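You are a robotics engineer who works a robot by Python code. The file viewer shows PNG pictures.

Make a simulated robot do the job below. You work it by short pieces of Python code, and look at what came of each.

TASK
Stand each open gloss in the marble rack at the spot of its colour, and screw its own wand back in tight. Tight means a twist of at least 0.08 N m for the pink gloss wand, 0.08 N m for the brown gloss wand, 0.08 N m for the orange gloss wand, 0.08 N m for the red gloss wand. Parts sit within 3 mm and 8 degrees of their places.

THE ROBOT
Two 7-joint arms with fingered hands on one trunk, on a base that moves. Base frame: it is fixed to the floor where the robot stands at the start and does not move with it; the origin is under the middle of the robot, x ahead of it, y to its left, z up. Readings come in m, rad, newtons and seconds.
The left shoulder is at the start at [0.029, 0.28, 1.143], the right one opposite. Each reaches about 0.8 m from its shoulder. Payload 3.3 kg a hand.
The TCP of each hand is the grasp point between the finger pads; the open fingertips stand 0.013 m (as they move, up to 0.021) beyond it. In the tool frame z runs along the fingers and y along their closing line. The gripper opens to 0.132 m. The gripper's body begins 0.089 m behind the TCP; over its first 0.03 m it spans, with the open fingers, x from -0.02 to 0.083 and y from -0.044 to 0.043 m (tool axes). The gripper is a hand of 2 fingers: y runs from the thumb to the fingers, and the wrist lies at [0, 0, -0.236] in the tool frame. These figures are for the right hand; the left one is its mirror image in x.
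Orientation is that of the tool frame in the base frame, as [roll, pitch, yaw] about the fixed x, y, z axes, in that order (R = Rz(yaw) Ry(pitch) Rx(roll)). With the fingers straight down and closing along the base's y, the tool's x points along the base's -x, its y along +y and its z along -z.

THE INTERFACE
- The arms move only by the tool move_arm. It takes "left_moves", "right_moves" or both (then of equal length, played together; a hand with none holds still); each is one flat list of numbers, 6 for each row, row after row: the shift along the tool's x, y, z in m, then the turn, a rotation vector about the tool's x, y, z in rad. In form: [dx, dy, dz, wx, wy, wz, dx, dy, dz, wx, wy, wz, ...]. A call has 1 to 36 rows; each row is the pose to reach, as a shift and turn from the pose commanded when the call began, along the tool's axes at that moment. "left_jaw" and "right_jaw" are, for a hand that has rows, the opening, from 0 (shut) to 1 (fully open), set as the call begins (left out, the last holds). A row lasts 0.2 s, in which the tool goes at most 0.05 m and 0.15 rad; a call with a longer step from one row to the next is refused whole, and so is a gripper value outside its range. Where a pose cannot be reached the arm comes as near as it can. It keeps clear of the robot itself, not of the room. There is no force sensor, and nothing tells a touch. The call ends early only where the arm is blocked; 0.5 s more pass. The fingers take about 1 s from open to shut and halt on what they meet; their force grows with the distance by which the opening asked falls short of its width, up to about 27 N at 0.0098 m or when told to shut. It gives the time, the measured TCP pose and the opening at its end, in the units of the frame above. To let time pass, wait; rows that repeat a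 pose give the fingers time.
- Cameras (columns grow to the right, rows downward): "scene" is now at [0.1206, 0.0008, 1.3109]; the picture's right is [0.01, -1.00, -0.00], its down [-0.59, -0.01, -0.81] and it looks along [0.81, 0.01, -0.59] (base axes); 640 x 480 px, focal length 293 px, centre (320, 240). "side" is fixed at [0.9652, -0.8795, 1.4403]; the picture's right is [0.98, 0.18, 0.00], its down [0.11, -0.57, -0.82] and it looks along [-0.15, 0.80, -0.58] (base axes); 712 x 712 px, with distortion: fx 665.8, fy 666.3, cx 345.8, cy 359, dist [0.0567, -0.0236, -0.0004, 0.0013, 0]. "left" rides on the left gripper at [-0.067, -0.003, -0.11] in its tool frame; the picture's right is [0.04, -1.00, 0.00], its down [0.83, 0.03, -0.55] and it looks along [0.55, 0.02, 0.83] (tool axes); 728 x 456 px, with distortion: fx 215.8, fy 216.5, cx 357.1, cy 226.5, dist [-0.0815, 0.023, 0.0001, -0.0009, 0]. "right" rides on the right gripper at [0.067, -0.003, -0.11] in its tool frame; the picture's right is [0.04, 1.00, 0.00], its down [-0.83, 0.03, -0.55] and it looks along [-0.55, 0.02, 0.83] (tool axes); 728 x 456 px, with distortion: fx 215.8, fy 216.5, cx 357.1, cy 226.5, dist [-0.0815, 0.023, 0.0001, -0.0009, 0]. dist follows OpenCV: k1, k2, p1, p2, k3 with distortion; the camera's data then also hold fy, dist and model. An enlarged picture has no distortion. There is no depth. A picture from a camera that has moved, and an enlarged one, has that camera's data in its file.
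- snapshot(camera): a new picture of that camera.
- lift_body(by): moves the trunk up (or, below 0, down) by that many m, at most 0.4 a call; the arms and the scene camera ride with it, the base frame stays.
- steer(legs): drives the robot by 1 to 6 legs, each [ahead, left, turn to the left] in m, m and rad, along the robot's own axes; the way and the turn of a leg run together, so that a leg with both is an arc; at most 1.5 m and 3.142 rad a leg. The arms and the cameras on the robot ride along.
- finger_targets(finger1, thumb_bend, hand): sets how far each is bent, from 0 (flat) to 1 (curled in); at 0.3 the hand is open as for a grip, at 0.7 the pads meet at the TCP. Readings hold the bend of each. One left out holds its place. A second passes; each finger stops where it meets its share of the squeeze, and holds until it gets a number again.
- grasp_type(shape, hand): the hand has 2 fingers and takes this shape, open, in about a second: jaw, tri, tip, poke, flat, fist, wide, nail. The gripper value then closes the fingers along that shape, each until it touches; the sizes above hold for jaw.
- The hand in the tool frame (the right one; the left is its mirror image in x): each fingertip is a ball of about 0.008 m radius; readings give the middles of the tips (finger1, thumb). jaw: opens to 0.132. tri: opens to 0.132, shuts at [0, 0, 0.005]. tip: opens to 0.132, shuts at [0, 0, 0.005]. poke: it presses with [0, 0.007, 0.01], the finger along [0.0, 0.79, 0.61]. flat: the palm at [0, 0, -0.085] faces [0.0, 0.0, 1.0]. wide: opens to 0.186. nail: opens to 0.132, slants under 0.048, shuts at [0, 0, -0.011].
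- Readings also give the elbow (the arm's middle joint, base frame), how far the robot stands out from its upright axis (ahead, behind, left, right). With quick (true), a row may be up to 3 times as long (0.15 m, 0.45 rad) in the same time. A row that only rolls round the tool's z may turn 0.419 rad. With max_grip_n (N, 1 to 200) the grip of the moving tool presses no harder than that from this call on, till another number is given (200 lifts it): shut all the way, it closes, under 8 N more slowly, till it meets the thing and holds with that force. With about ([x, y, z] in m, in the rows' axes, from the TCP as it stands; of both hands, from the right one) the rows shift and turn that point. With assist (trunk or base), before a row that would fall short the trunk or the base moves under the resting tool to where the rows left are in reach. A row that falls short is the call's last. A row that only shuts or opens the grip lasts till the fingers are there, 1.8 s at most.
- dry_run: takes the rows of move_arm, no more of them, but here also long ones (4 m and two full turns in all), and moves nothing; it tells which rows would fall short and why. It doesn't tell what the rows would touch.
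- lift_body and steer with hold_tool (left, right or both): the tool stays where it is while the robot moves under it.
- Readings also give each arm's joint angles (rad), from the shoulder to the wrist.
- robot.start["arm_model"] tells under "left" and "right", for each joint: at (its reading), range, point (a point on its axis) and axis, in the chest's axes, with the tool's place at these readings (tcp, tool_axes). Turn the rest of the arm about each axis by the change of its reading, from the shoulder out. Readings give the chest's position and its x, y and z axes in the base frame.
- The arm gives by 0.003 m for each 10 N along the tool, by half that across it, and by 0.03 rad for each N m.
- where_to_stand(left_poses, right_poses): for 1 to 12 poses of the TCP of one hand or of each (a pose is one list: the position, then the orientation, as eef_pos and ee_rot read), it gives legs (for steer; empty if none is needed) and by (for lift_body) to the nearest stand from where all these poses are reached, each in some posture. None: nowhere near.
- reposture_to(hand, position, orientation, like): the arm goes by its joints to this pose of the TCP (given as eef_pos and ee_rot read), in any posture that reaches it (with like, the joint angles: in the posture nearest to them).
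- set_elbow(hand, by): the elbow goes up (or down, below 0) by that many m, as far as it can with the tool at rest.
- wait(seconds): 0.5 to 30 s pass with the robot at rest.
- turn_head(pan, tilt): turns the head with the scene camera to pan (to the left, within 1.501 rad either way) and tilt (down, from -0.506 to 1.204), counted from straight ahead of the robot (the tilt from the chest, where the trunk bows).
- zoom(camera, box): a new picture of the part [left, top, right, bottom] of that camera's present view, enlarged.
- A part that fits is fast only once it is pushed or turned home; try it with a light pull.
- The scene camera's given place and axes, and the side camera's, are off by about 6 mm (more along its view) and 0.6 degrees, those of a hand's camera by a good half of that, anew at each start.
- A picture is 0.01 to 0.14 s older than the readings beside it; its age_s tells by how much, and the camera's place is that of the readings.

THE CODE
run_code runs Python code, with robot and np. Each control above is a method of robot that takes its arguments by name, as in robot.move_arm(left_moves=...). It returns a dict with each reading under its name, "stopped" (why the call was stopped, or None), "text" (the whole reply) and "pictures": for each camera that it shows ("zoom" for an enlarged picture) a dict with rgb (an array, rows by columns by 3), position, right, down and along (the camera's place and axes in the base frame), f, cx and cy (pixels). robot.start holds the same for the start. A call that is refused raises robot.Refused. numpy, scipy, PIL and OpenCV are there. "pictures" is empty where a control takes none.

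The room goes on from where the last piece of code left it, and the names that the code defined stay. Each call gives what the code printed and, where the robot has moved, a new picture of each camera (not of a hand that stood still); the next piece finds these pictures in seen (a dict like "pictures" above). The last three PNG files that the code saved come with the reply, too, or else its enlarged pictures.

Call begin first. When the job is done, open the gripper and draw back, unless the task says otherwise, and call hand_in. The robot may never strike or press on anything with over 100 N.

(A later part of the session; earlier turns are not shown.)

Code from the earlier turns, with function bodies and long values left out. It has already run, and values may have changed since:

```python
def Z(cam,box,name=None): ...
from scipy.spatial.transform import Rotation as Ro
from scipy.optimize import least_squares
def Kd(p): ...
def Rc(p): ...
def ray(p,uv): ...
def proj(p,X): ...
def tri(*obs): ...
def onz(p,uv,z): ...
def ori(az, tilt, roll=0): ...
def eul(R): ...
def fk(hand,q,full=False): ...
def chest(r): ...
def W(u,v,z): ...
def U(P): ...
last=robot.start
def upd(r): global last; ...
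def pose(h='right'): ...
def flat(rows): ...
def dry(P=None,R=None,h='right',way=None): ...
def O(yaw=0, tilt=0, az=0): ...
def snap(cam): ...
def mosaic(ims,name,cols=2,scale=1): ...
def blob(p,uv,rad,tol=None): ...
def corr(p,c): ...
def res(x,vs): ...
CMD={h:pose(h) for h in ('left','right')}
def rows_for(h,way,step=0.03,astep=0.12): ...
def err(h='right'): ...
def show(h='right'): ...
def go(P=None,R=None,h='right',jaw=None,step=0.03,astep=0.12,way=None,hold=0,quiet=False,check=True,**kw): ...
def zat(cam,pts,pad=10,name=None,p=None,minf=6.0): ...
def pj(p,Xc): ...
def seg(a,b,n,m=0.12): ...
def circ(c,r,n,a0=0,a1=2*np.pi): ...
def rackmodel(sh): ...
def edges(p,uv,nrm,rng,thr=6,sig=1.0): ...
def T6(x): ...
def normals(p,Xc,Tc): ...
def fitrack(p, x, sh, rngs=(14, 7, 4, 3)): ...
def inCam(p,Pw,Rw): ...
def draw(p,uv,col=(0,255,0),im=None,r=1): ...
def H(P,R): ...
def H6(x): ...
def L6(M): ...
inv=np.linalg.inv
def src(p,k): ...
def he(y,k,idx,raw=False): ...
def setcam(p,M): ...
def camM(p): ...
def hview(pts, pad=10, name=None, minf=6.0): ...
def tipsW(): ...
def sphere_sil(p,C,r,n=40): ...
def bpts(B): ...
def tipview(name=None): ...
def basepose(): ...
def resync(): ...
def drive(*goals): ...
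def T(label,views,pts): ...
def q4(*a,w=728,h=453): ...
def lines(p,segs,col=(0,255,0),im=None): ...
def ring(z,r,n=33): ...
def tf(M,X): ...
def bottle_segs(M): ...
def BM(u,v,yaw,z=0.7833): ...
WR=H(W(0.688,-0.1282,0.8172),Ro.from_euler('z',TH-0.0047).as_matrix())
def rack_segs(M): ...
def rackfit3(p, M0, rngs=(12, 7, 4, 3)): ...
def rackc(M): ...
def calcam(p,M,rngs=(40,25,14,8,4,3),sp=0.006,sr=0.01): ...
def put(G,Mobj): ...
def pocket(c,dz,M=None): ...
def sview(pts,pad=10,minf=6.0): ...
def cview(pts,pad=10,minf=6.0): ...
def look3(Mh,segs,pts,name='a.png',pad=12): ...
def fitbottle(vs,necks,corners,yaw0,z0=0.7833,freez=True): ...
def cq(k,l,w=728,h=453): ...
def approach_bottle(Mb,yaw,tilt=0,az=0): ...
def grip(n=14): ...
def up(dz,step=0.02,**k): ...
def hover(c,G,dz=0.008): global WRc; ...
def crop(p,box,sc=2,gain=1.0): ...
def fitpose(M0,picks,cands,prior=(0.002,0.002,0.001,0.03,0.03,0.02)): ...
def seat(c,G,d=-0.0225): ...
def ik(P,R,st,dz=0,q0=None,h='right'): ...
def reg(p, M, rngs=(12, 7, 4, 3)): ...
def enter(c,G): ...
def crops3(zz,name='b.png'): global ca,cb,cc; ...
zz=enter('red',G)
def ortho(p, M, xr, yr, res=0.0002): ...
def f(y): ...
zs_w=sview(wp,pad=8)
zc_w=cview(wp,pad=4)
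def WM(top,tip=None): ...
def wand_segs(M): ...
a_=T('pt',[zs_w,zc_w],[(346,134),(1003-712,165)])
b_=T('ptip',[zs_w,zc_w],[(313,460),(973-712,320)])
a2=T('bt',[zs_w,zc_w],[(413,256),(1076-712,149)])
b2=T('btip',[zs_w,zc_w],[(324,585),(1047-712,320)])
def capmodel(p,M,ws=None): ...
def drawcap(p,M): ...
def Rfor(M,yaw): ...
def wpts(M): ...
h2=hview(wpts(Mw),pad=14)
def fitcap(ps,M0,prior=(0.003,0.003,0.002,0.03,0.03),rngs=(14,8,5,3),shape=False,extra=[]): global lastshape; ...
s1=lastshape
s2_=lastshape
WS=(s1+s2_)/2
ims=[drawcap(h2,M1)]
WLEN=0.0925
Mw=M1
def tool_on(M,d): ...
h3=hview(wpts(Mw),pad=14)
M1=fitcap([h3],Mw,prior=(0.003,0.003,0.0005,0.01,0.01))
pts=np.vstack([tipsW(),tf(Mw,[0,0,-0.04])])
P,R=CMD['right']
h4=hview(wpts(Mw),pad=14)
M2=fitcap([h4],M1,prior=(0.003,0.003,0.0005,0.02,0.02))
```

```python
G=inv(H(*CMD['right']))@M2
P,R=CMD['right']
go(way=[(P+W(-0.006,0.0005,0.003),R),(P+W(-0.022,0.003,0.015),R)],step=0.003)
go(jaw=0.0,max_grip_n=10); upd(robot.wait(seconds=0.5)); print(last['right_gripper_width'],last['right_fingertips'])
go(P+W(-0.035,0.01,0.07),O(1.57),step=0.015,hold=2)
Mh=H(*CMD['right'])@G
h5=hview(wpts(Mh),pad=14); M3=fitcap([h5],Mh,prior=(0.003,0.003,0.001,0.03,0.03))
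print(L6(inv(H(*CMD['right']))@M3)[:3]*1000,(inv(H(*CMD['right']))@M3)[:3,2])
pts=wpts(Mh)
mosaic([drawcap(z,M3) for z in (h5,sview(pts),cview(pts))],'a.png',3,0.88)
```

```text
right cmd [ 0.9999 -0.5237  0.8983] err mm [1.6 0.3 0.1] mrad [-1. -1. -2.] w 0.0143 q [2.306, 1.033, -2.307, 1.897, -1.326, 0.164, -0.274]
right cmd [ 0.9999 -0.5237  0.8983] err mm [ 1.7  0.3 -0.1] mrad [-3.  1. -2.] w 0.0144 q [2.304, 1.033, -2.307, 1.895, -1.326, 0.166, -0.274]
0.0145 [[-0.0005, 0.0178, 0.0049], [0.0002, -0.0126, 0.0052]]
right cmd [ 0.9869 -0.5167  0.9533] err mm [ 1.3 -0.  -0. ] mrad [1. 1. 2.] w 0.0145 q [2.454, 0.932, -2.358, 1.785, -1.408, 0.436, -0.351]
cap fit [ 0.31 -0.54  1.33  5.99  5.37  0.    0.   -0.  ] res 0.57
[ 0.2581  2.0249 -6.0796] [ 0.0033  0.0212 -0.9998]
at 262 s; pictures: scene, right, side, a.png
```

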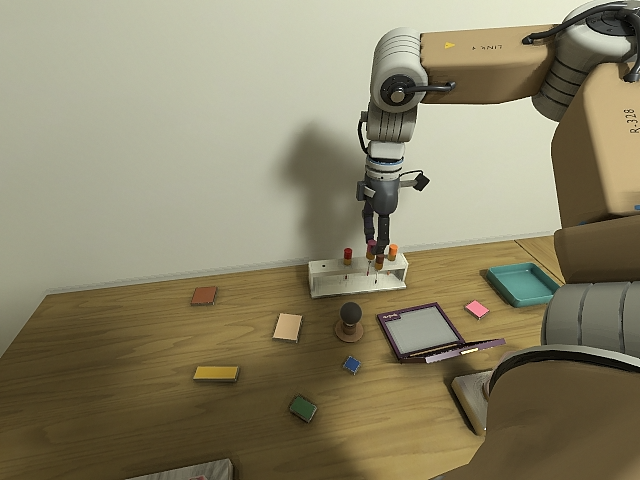

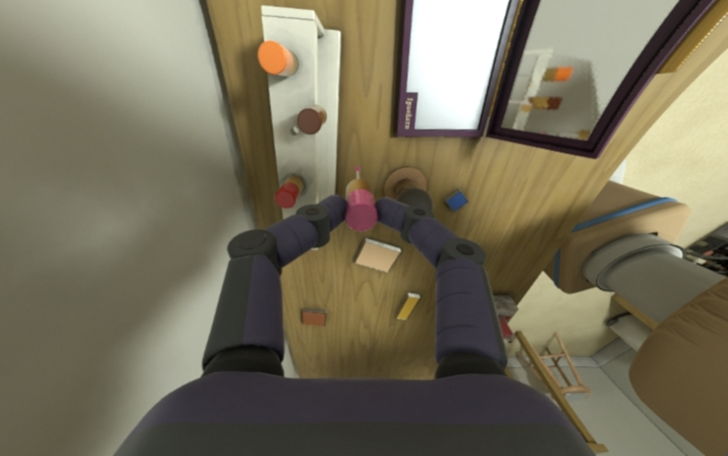

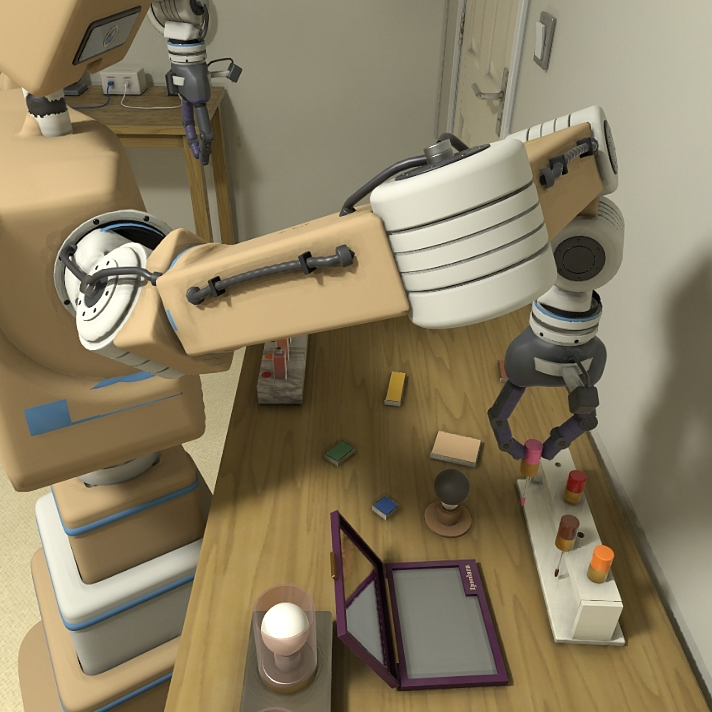

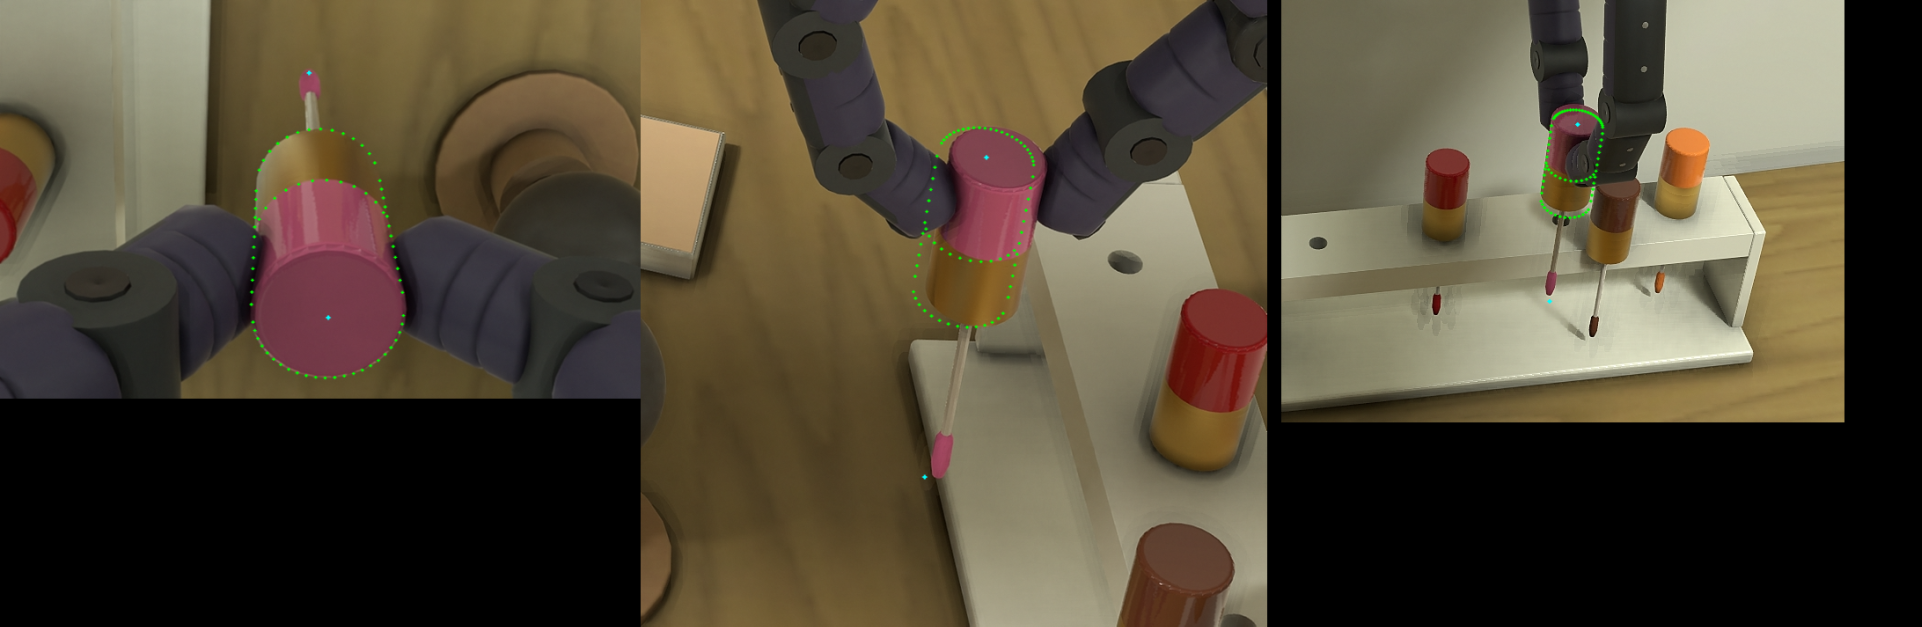

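```python
G=inv(H(*CMD['right']))@M3
go(W(0.96,-0.44,0.975),O(1.57),step=0.02)
go(W(0.895,-0.37,1.0),O(1.57),step=0.02)
drive((0.315,-0.33,0.52),(0.315,-0.10,0))
drive((0.315,0.09,0))
robot.turn_head(pan=-0.1,tilt=0.7)
NECK=0.0502 # neck top over the rack's top
def wandM(P,yaw):
    # wand upright with its top at P, such that the tool has this yaw
    R0=G[:3,:3]; Rw=O(yaw)@R0; ax=np.cross(Rw[:,2],[0,0,1.]); return H(P,Ro.from_rotvec(ax).as_matrix()@Rw)
def wgo(P,yaw,**k): return go(*put(G,wandM(P,yaw)),**k)
N=tf(pocket('pink',NECK),[0,0,0])[0]
wgo(N+[0,0,WLEN+0.04],1.57,step=0.02,hold=2)
zr=hview(rackc(WR)); WRc=rackfit3(zr,WR,(20,12,7,4,3))
N=tf(pocket('pink',NECK,WRc),[0,0,0])[0]
wgo(N+[0,0,WLEN+0.012],1.57,step=0.008,hold=2)
def wlook(name='a.png',lo=-0.02):
    global zz
    Mh=H(*CMD['right'])@G; pts=np.vstack([wpts(Mh),N+[0,0,lo]])
    zz=[hview(pts,pad=10),sview(pts,pad=6),cview(pts,pad=6)]
    ims=[lines(z,[N+ring(0,0.00515)],im=drawcap(z,Mh),col=(255,255,0)) for z in zz]
    mosaic(ims+zz,name,3,0.88)
wlook()
```

```text
right cmd [ 0.96  -0.44   0.975] err mm [ 1.   1.6 -1.5] mrad [-4.  1.  2.] w 0.0145 q [2.438, 0.723, -2.281, 1.84, -1.316, 0.536, -0.08]
right cmd [ 0.895 -0.37   1.   ] err mm [ 1.   0.7 -0.3] mrad [-2.  1. -0.] w 0.0144 q [2.429, 0.565, -2.066, 1.96, -1.304, 0.611, 0.258]
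base [ 0.3159 -0.1044] 0.0014523751654668127
right cmd [ 0.6749 -0.3566  1.    ] err mm [-0.2  0.4 -0.6] mrad [-1.  0. -1.] w 0.0144 q [2.428, 0.564, -2.066, 1.958, -1.304, 0.611, 0.257]
base [0.315 0.092] -0.0003720556795972496
right cmd [ 0.6734 -0.1641  1.    ] err mm [ 0.7 -0.1 -1.2] mrad [-1.  2.  1.] w 0.0144 q [2.428, 0.564, -2.066, 1.958, -1.304, 0.611, 0.257]
right cmd [ 0.6902 -0.053   0.9938] err mm [-0.5  0.5 -0.6] mrad [-4. -2.  1.] w 0.0144 q [2.367, 0.211, -2.042, 1.749, -1.157, 0.686, -0.072]
rack fit [ 0.37 -0.8   0.14 -1.6 ] res 0.24 125
right cmd [ 0.6907 -0.0538  0.9659] err mm [-0.1  1.2 -1.4] mrad [-4. -2. -1.] w 0.014 q [2.304, 0.22, -2.051, 1.782, -1.131, 0.609, -0.042]
at 277 s; pictures: scene, right, left, side, a.png
```

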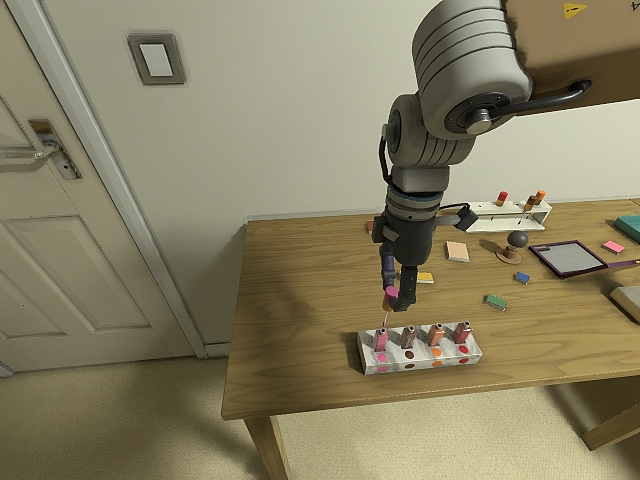

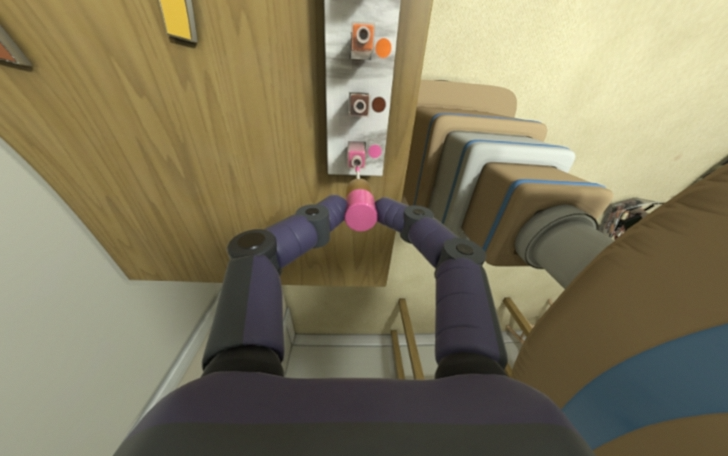

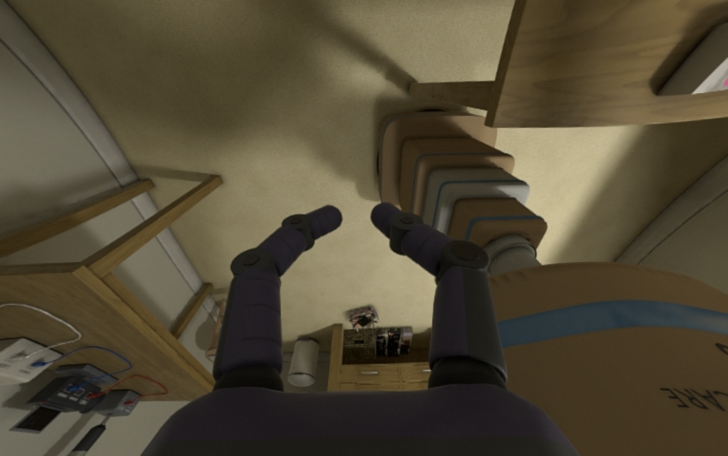

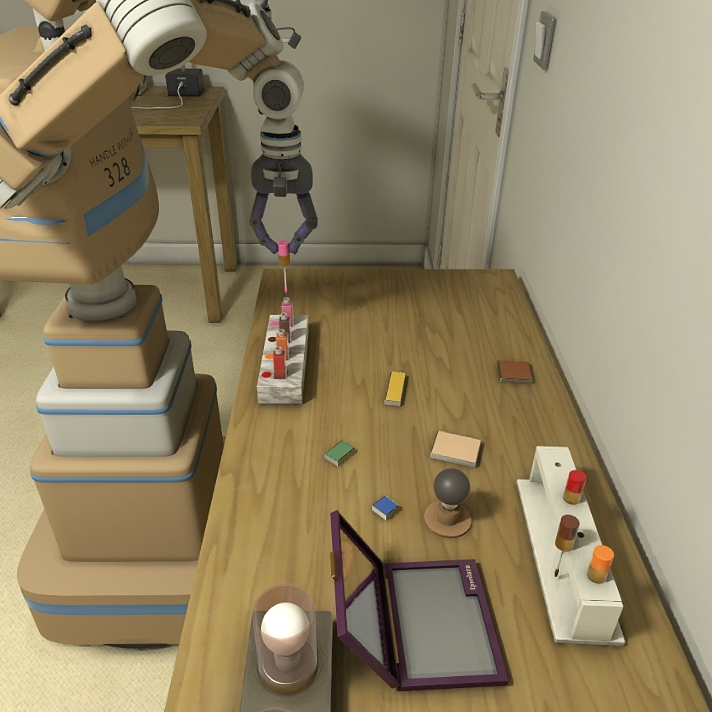

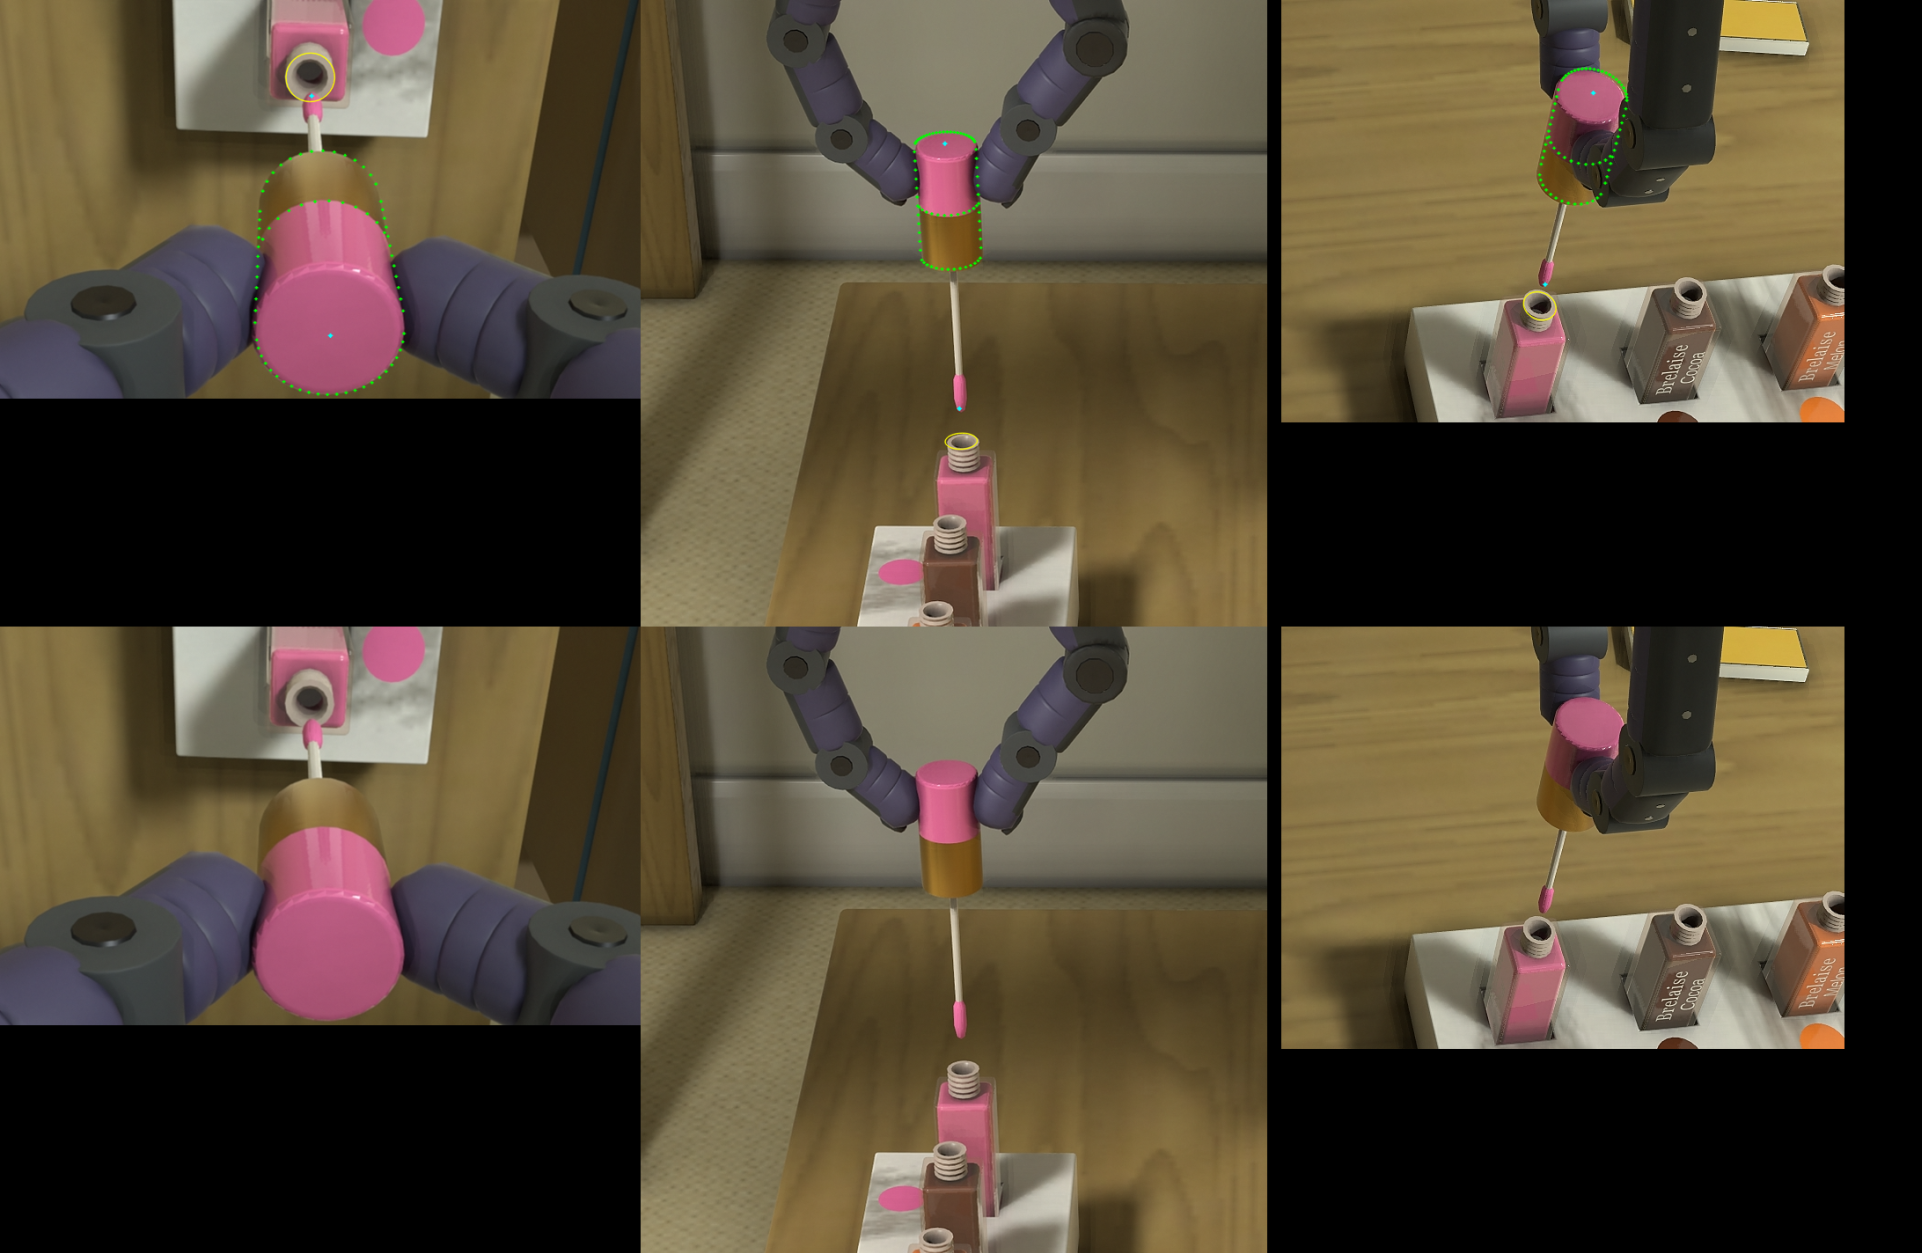

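```python
wgo(N+[0,0,WLEN+0.002],1.57,step=0.004)
wgo(N+[0,0,WLEN-0.004],1.57,step=0.0015,hold=1)
wlook('b.png')
Mh=H(*CMD['right'])@G; M4=fitcap([zz[0]],Mh,prior=(0.003,0.003,0.001,0.03,0.03))
d=L6(inv(Mh)@M4)
if np.abs(d[:3]).max()<0.0015 and np.abs(d[3:5]).max()<0.02:
    wgo(N+[0,0,WLEN-0.018],1.57,step=0.002,hold=1)
    wlook('a.png')
```

```text
right cmd [ 0.6907 -0.0538  0.9559] err mm [ 0.7  1.8 -1. ] mrad [-4. -2. -1.] w 0.014 q [2.278, 0.218, -2.056, 1.787, -1.121, 0.581, -0.035]
right cmd [ 0.6907 -0.0538  0.9499] err mm [ 0.9  0.9 -0.7] mrad [-4. -2. -1.] w 0.014 q [2.265, 0.222, -2.058, 1.794, -1.115, 0.564, -0.03]
cap fit [ 0.1  -0.15  0.04  5.42 -2.56  0.    0.   -0.  ] res 0.26
right cmd [ 0.6907 -0.0538  0.9359] err mm [ 1.   1.3 -0.4] mrad [-4. -2. -1.] w 0.014 q [2.232, 0.22, -2.065, 1.803, -1.103, 0.525, -0.019]
at 281 s; pictures: scene, right, side, b.png, a.png
```

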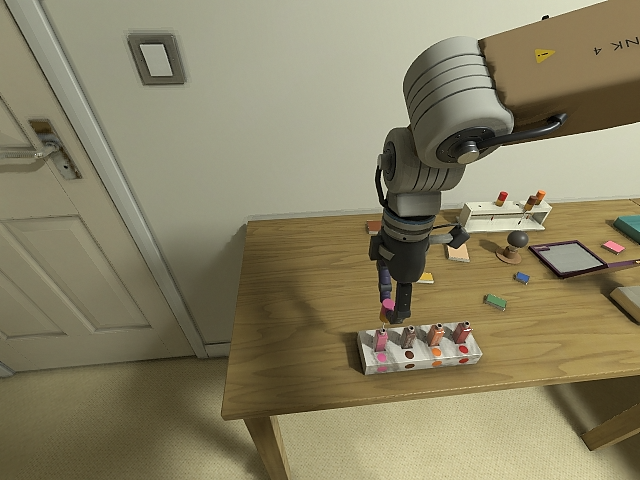

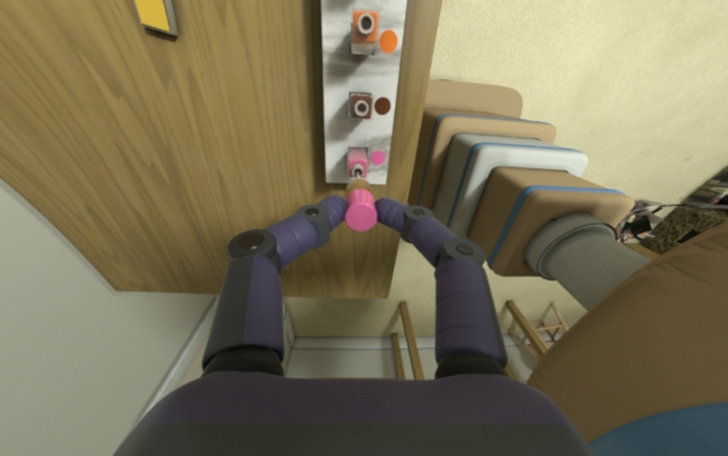

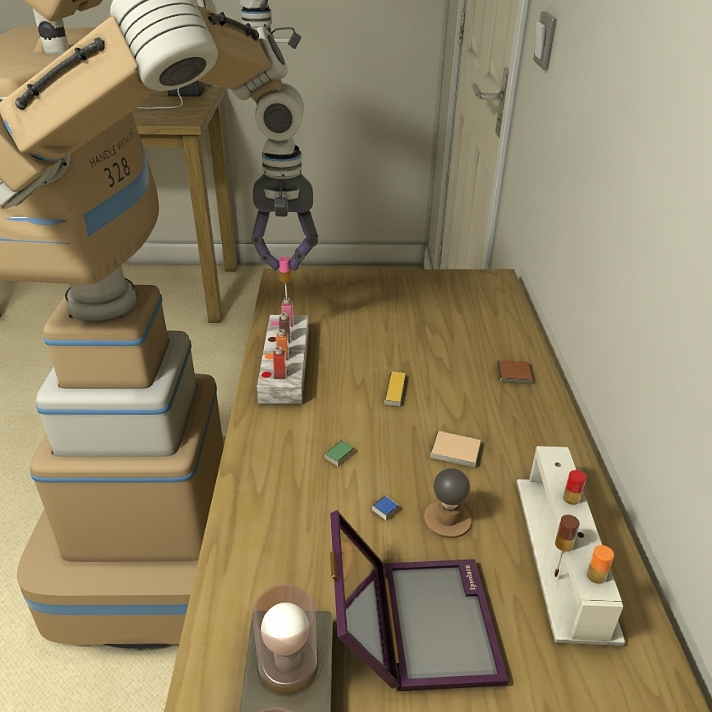

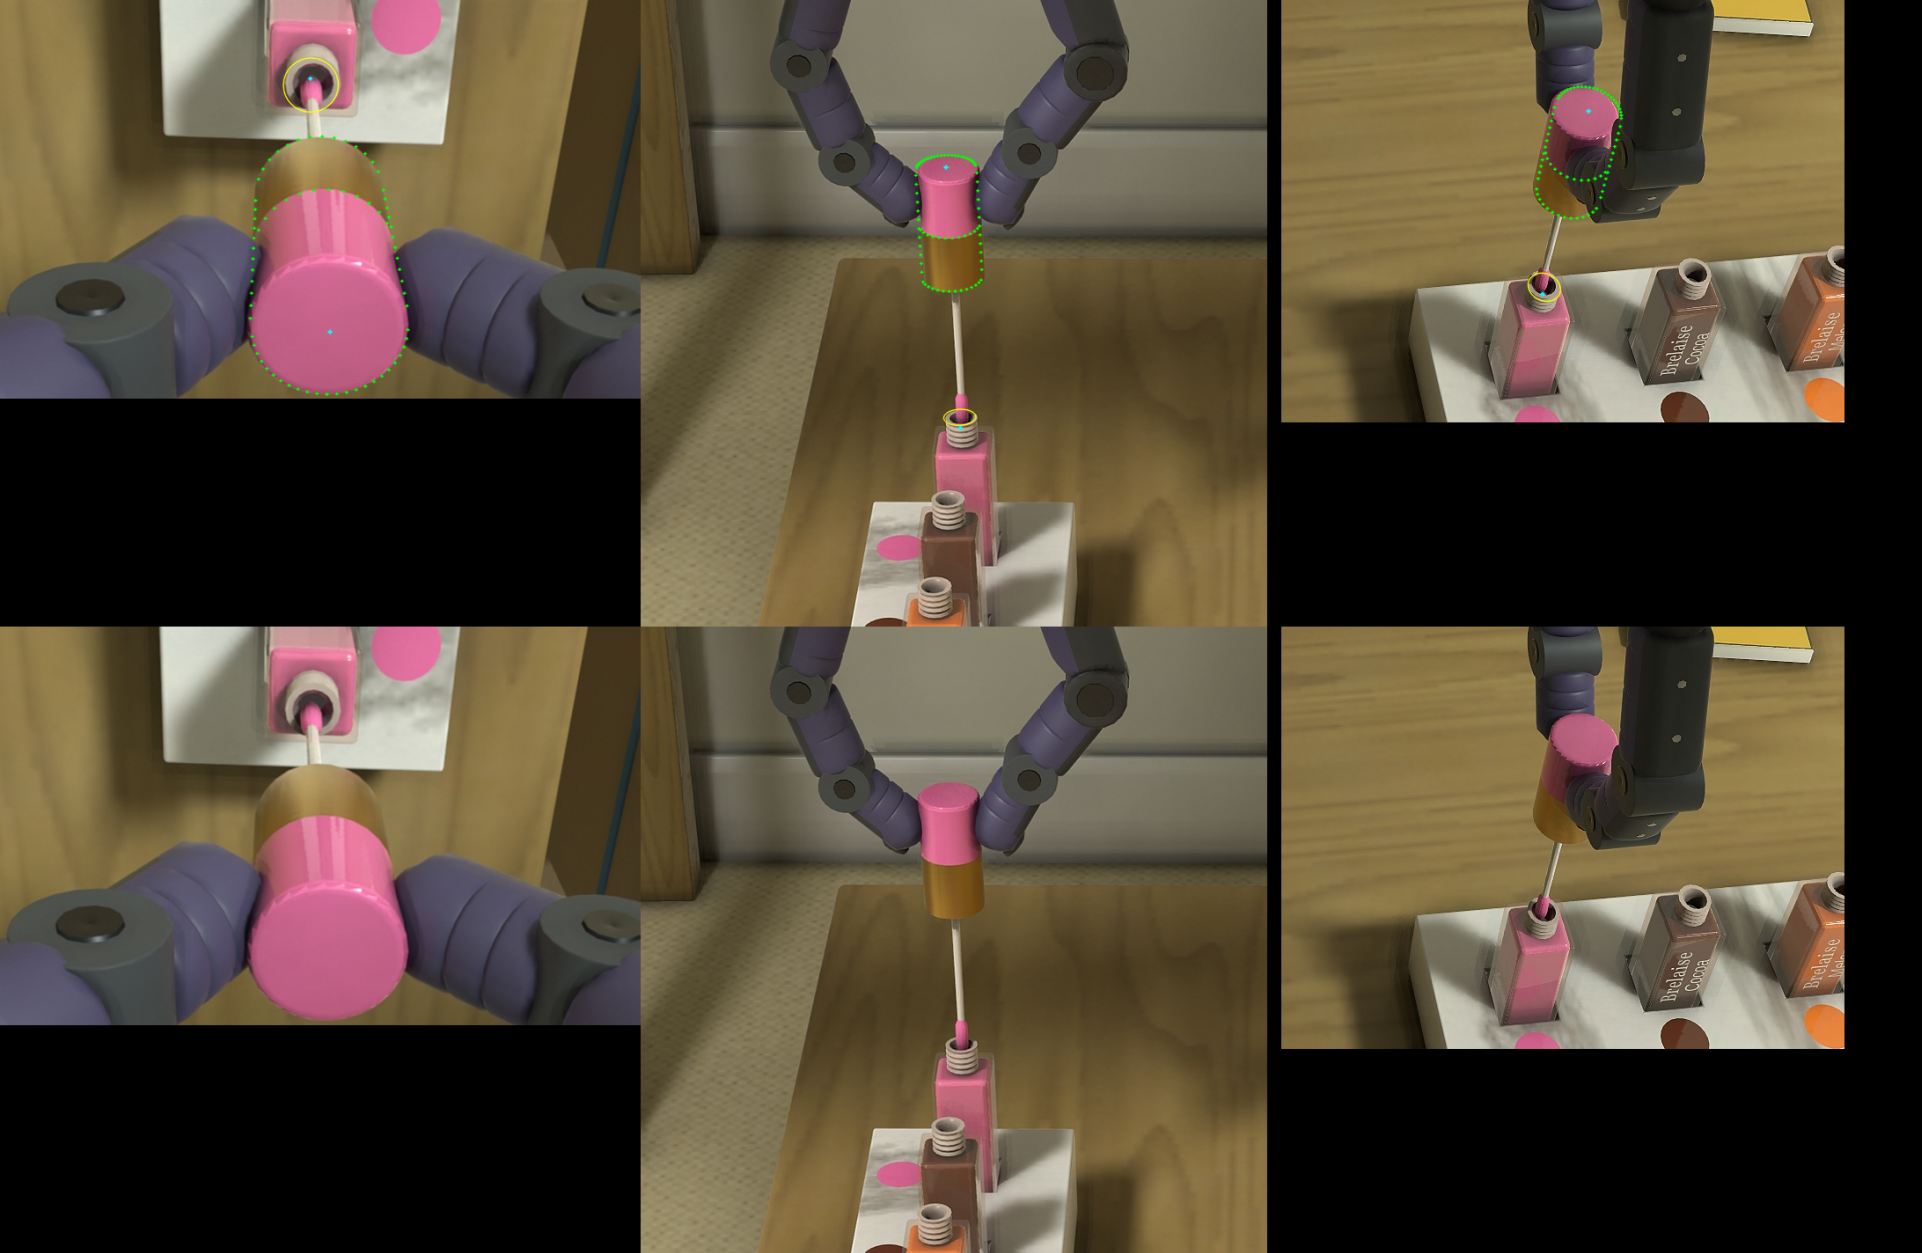

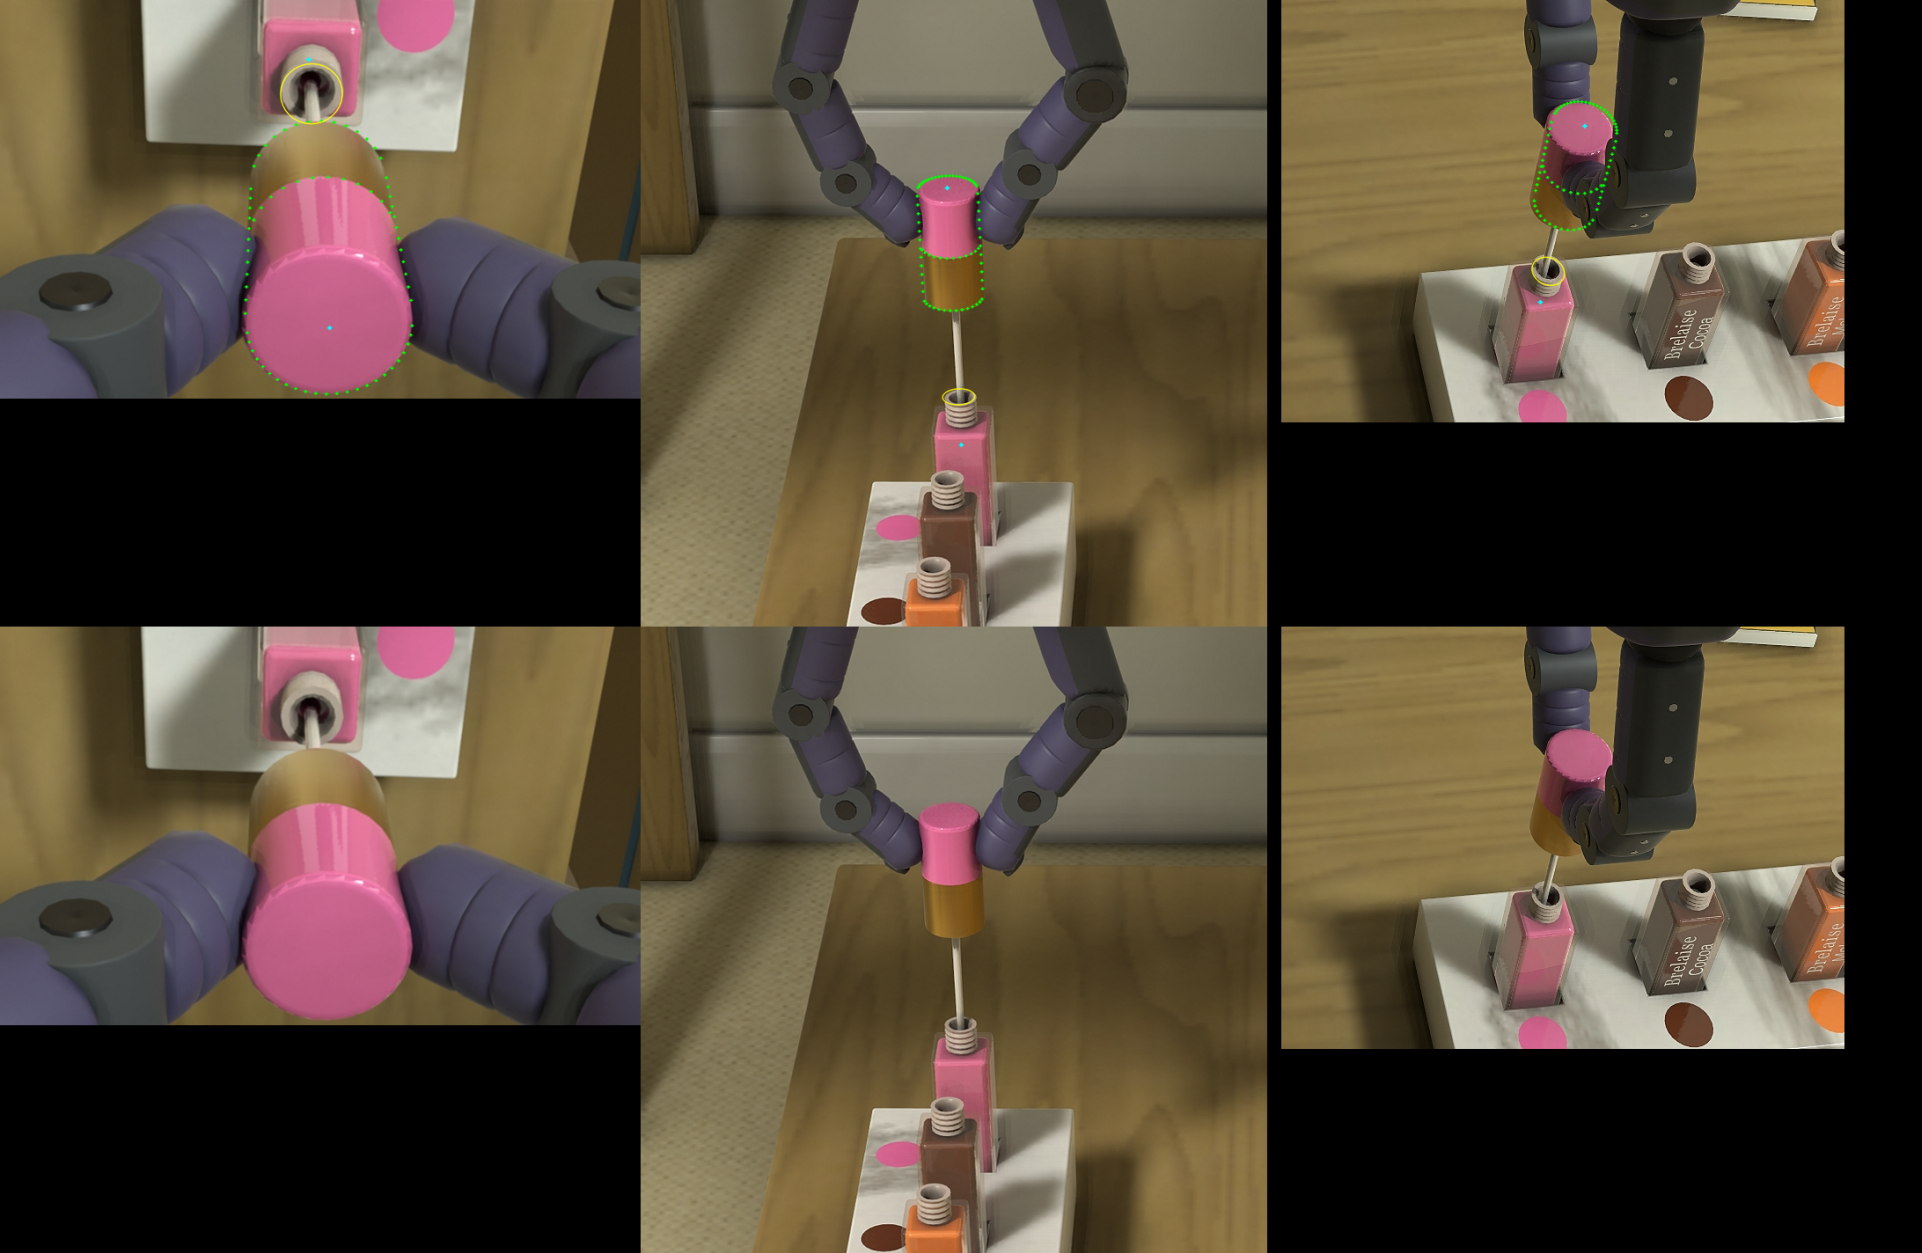

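```python
YAW=1.57
def twist(y1,h1,h0=None,rate=0.14,hold=1,**k):
    # turn about the neck's axis to yaw y1 while the wand's top goes to h1 over the neck
    global YAW
    y0=YAW; hs=(H(*CMD['right'])@G)[2,3]-N[2] if h0 is None else h0
    n=max(1,int(np.ceil(abs(y1-y0)/rate))); ts=np.arange(1,n+1)/n; per=int(2.9/rate)
    for i in range(0,n,per):
        way=[put(G,wandM(N+[0,0,hs+(h1-hs)*t],y0+(y1-y0)*t)) for t in ts[i:i+per]]
        go(way=way,astep=0.149,hold=hold if i+per>=n else 0,**k); YAW=y0+(y1-y0)*ts[i:i+per][-1]
def capstate(name='a.png',M0=None,hand=True):
    global zz,Mcap
    Mh=H(*CMD['right'])@G if M0 is None else M0
    pts=np.vstack([tf(Mh,[0,0,0.006]),N+[0,0,-0.052]])
    zs=sview(pts,pad=6); zc=cview(pts,pad=6); zh=hview(np.vstack([tf(Mh,[0,0,0.006]),N+[0,0,-0.03]]),pad=10); zz=[zh,zs,zc]
    Mi=Mh
    if hand:
        Mi=fitcap([zh],Mh,prior=(0.003,0.003,0.001,0.03,0.03)); print(' in hand',L6(inv(H(*CMD['right']))@Mi)[:3]*1000,(inv(H(*CMD['right']))@Mi)[:3,2])
    Mcap=fitcap([zs],Mh,prior=(0.003,0.0003,0.004,0.005,0.03))
    print(' side: top rel neck',U(Mcap[:3,3]-N)*1000,'axis',U(Mcap[:3,2]))
    big=lambda z:crop(z,(206,130,506,580),1.5)
    mosaic([drawcap(zh,Mi),drawcap(big(zs),Mcap),big(zs),zc],name,4,0.66)
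    return Mi
wgo(N+[0,0,0.038+0.008],1.57,step=0.004,hold=1)
twist(4.3,0.046)
Mi=capstate()
```

```text
right cmd [ 0.6907 -0.0538  0.9074] err mm [ 1.   1.4 -0.5] mrad [-4. -2. -1.] w 0.014 q [2.164, 0.216, -2.084, 1.815, -1.077, 0.449, -0.005]
right cmd [ 0.687  -0.0535  0.9074] err mm [-0.2  1.3 -1. ] mrad [ 2.  2. -0.] w 0.014 q [2.293, 0.164, -2.244, 1.902, -0.862, 0.45, -2.623]
cap fit [ 0.12 -0.12  0.02  5.31 -0.4   0.    0.   -0.  ] res 0.28
 in hand [ 0.3734  1.9023 -6.1006] [ 0.0086  0.0216 -0.9997]
cap fit [ 0.27  0.02 -0.77  0.31 -1.88  0.    0.    0.  ] res 0.19
 side: top rel neck [-0.2542  0.0933 45.2276] axis [ 0.0018 -0.0005  1.    ]
at 287 s; pictures: scene, right, side, a.png
```

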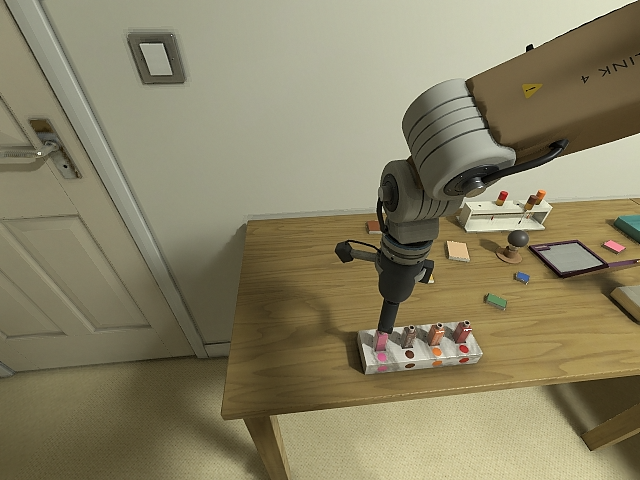

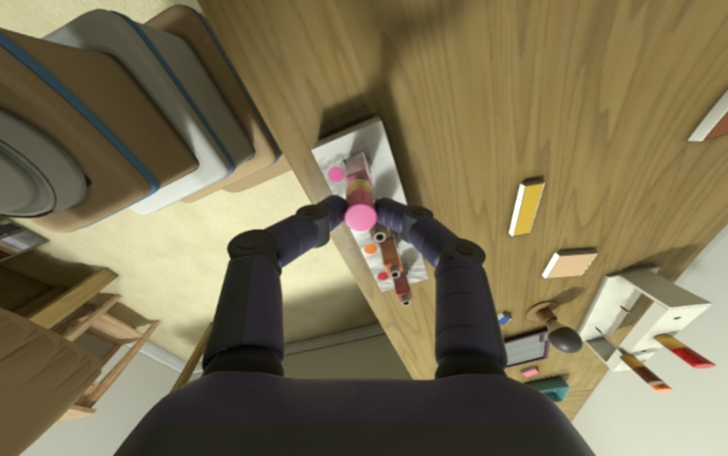

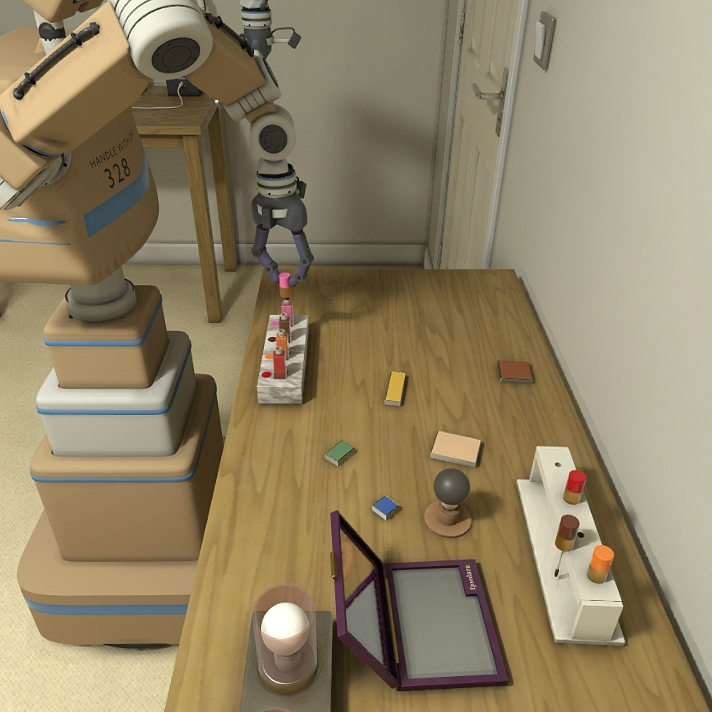

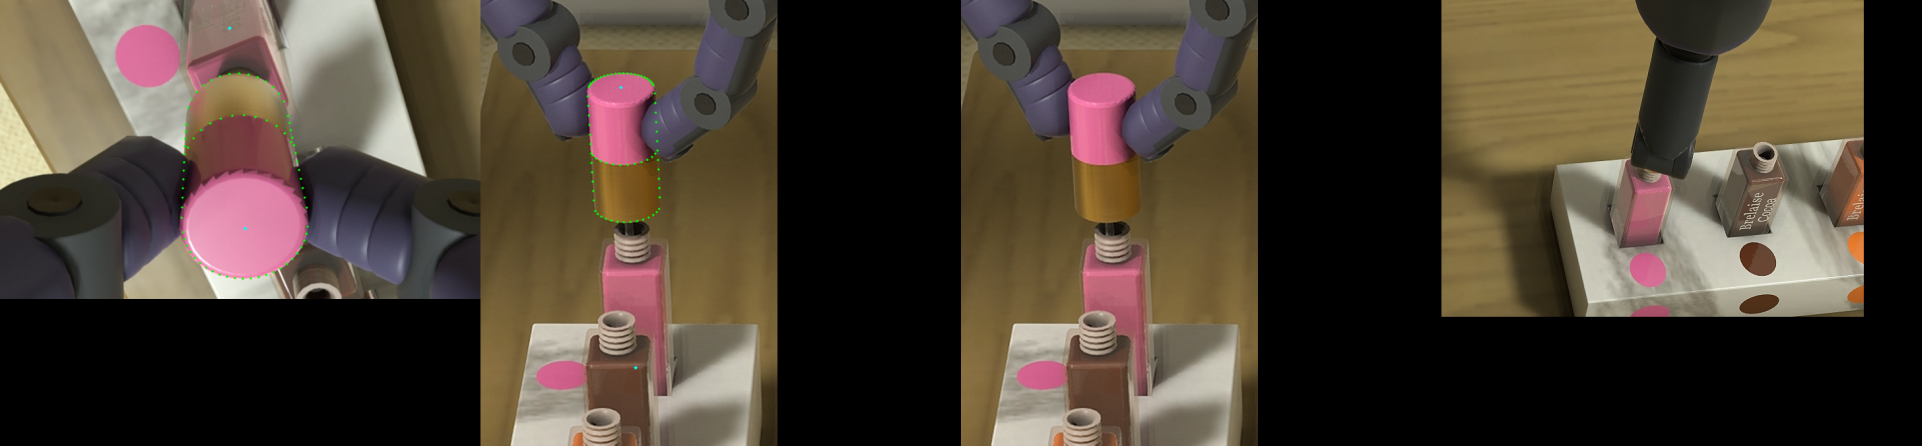

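```python
N=N+W(0.0005,0,0)
import io,contextlib
def quietly(f,*a,**k):
    with contextlib.redirect_stdout(io.StringIO()): return f(*a,**k)
def meas(M0=None):
    global zs_last,zh_last
    Mh=H(*CMD['right'])@G if M0 is None else M0
    zs=sview(np.vstack([N+[0,0,0.04],N+[0,0,-0.04]]),pad=6); zh=hview(np.vstack([tf(Mh,[0,0,0.006]),N+[0,0,-0.03]]),pad=10); zs_last,zh_last=zs,zh
    Mi=quietly(fitcap,[zh],Mh,prior=(0.003,0.003,0.001,0.03,0.03)); Gi=inv(H(*CMD['right']))@Mi
    Mc=quietly(fitcap,[zs],Mh,prior=(0.003,0.0003,0.004,0.005,0.03)); t=U(Mc[:3,3]-N)*1000
    print('yaw %.2f cmd %.1f | side u %.1f h %.1f tilt %.0f | hand'%(YAW,(Mh[2,3]-N[2])*1000,t[0],t[2],U(Mc[:3,2])[0]*1000),(Gi[:3,3]*1000).round(1),(Gi[:2,2]*1000).round(0),'| err',err()[0].round(1),err()[1].round(0),'w',last['right_gripper_width'])
    return t[2]/1000,Mc,Gi
def sidecrop(): return crop(zs_last,(256,200,456,500),2)['rgb']
ims=[]; off=None
for h_ in (0.041,0.039,0.0375,0.036,0.0345,0.033,0.0315):
    twist(YAW,h_,quiet=True); t,Mc,Gi=meas(); ims.append(sidecrop())
    if off is None: off=t-h_
    if t-h_-off>0.001: break
mosaic(ims,'a.png',4)
```

```text
yaw 4.30 cmd 41.0 | side u 0.3 h 40.2 tilt 3 | hand [ 0.5  1.7 -6.3] [ 9. 15.] | err [-0.4  0.6 -0.1] [ 1.  1. -2.] w 0.014
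yaw 4.30 cmd 39.0 | side u 0.6 h 38.3 tilt 2 | hand [ 0.5  1.7 -6.3] [ 8. 17.] | err [ 1.2  1.  -1.1] [ 1.  1. -2.] w 0.014
yaw 4.30 cmd 37.5 | side u 0.5 h 37.3 tilt 2 | hand [ 0.4  1.7 -6.3] [ 8. 15.] | err [ 1.4  0.8 -0. ] [ 1.  1. -2.] w 0.014
yaw 4.30 cmd 36.0 | side u 0.7 h 35.5 tilt 8 | hand [ 0.5  1.7 -6.3] [13. 21.] | err [0.7 0.3 0.3] [ 1.  3. -5.] w 0.014
yaw 4.30 cmd 34.5 | side u 0.6 h 35.2 tilt 7 | hand [ 0.4  1.7 -6.5] [14. 20.] | err [0.5 0.4 1.5] [ 3.  3. -3.] w 0.014
at 290 s; pictures: scene, right, side, a.png
```

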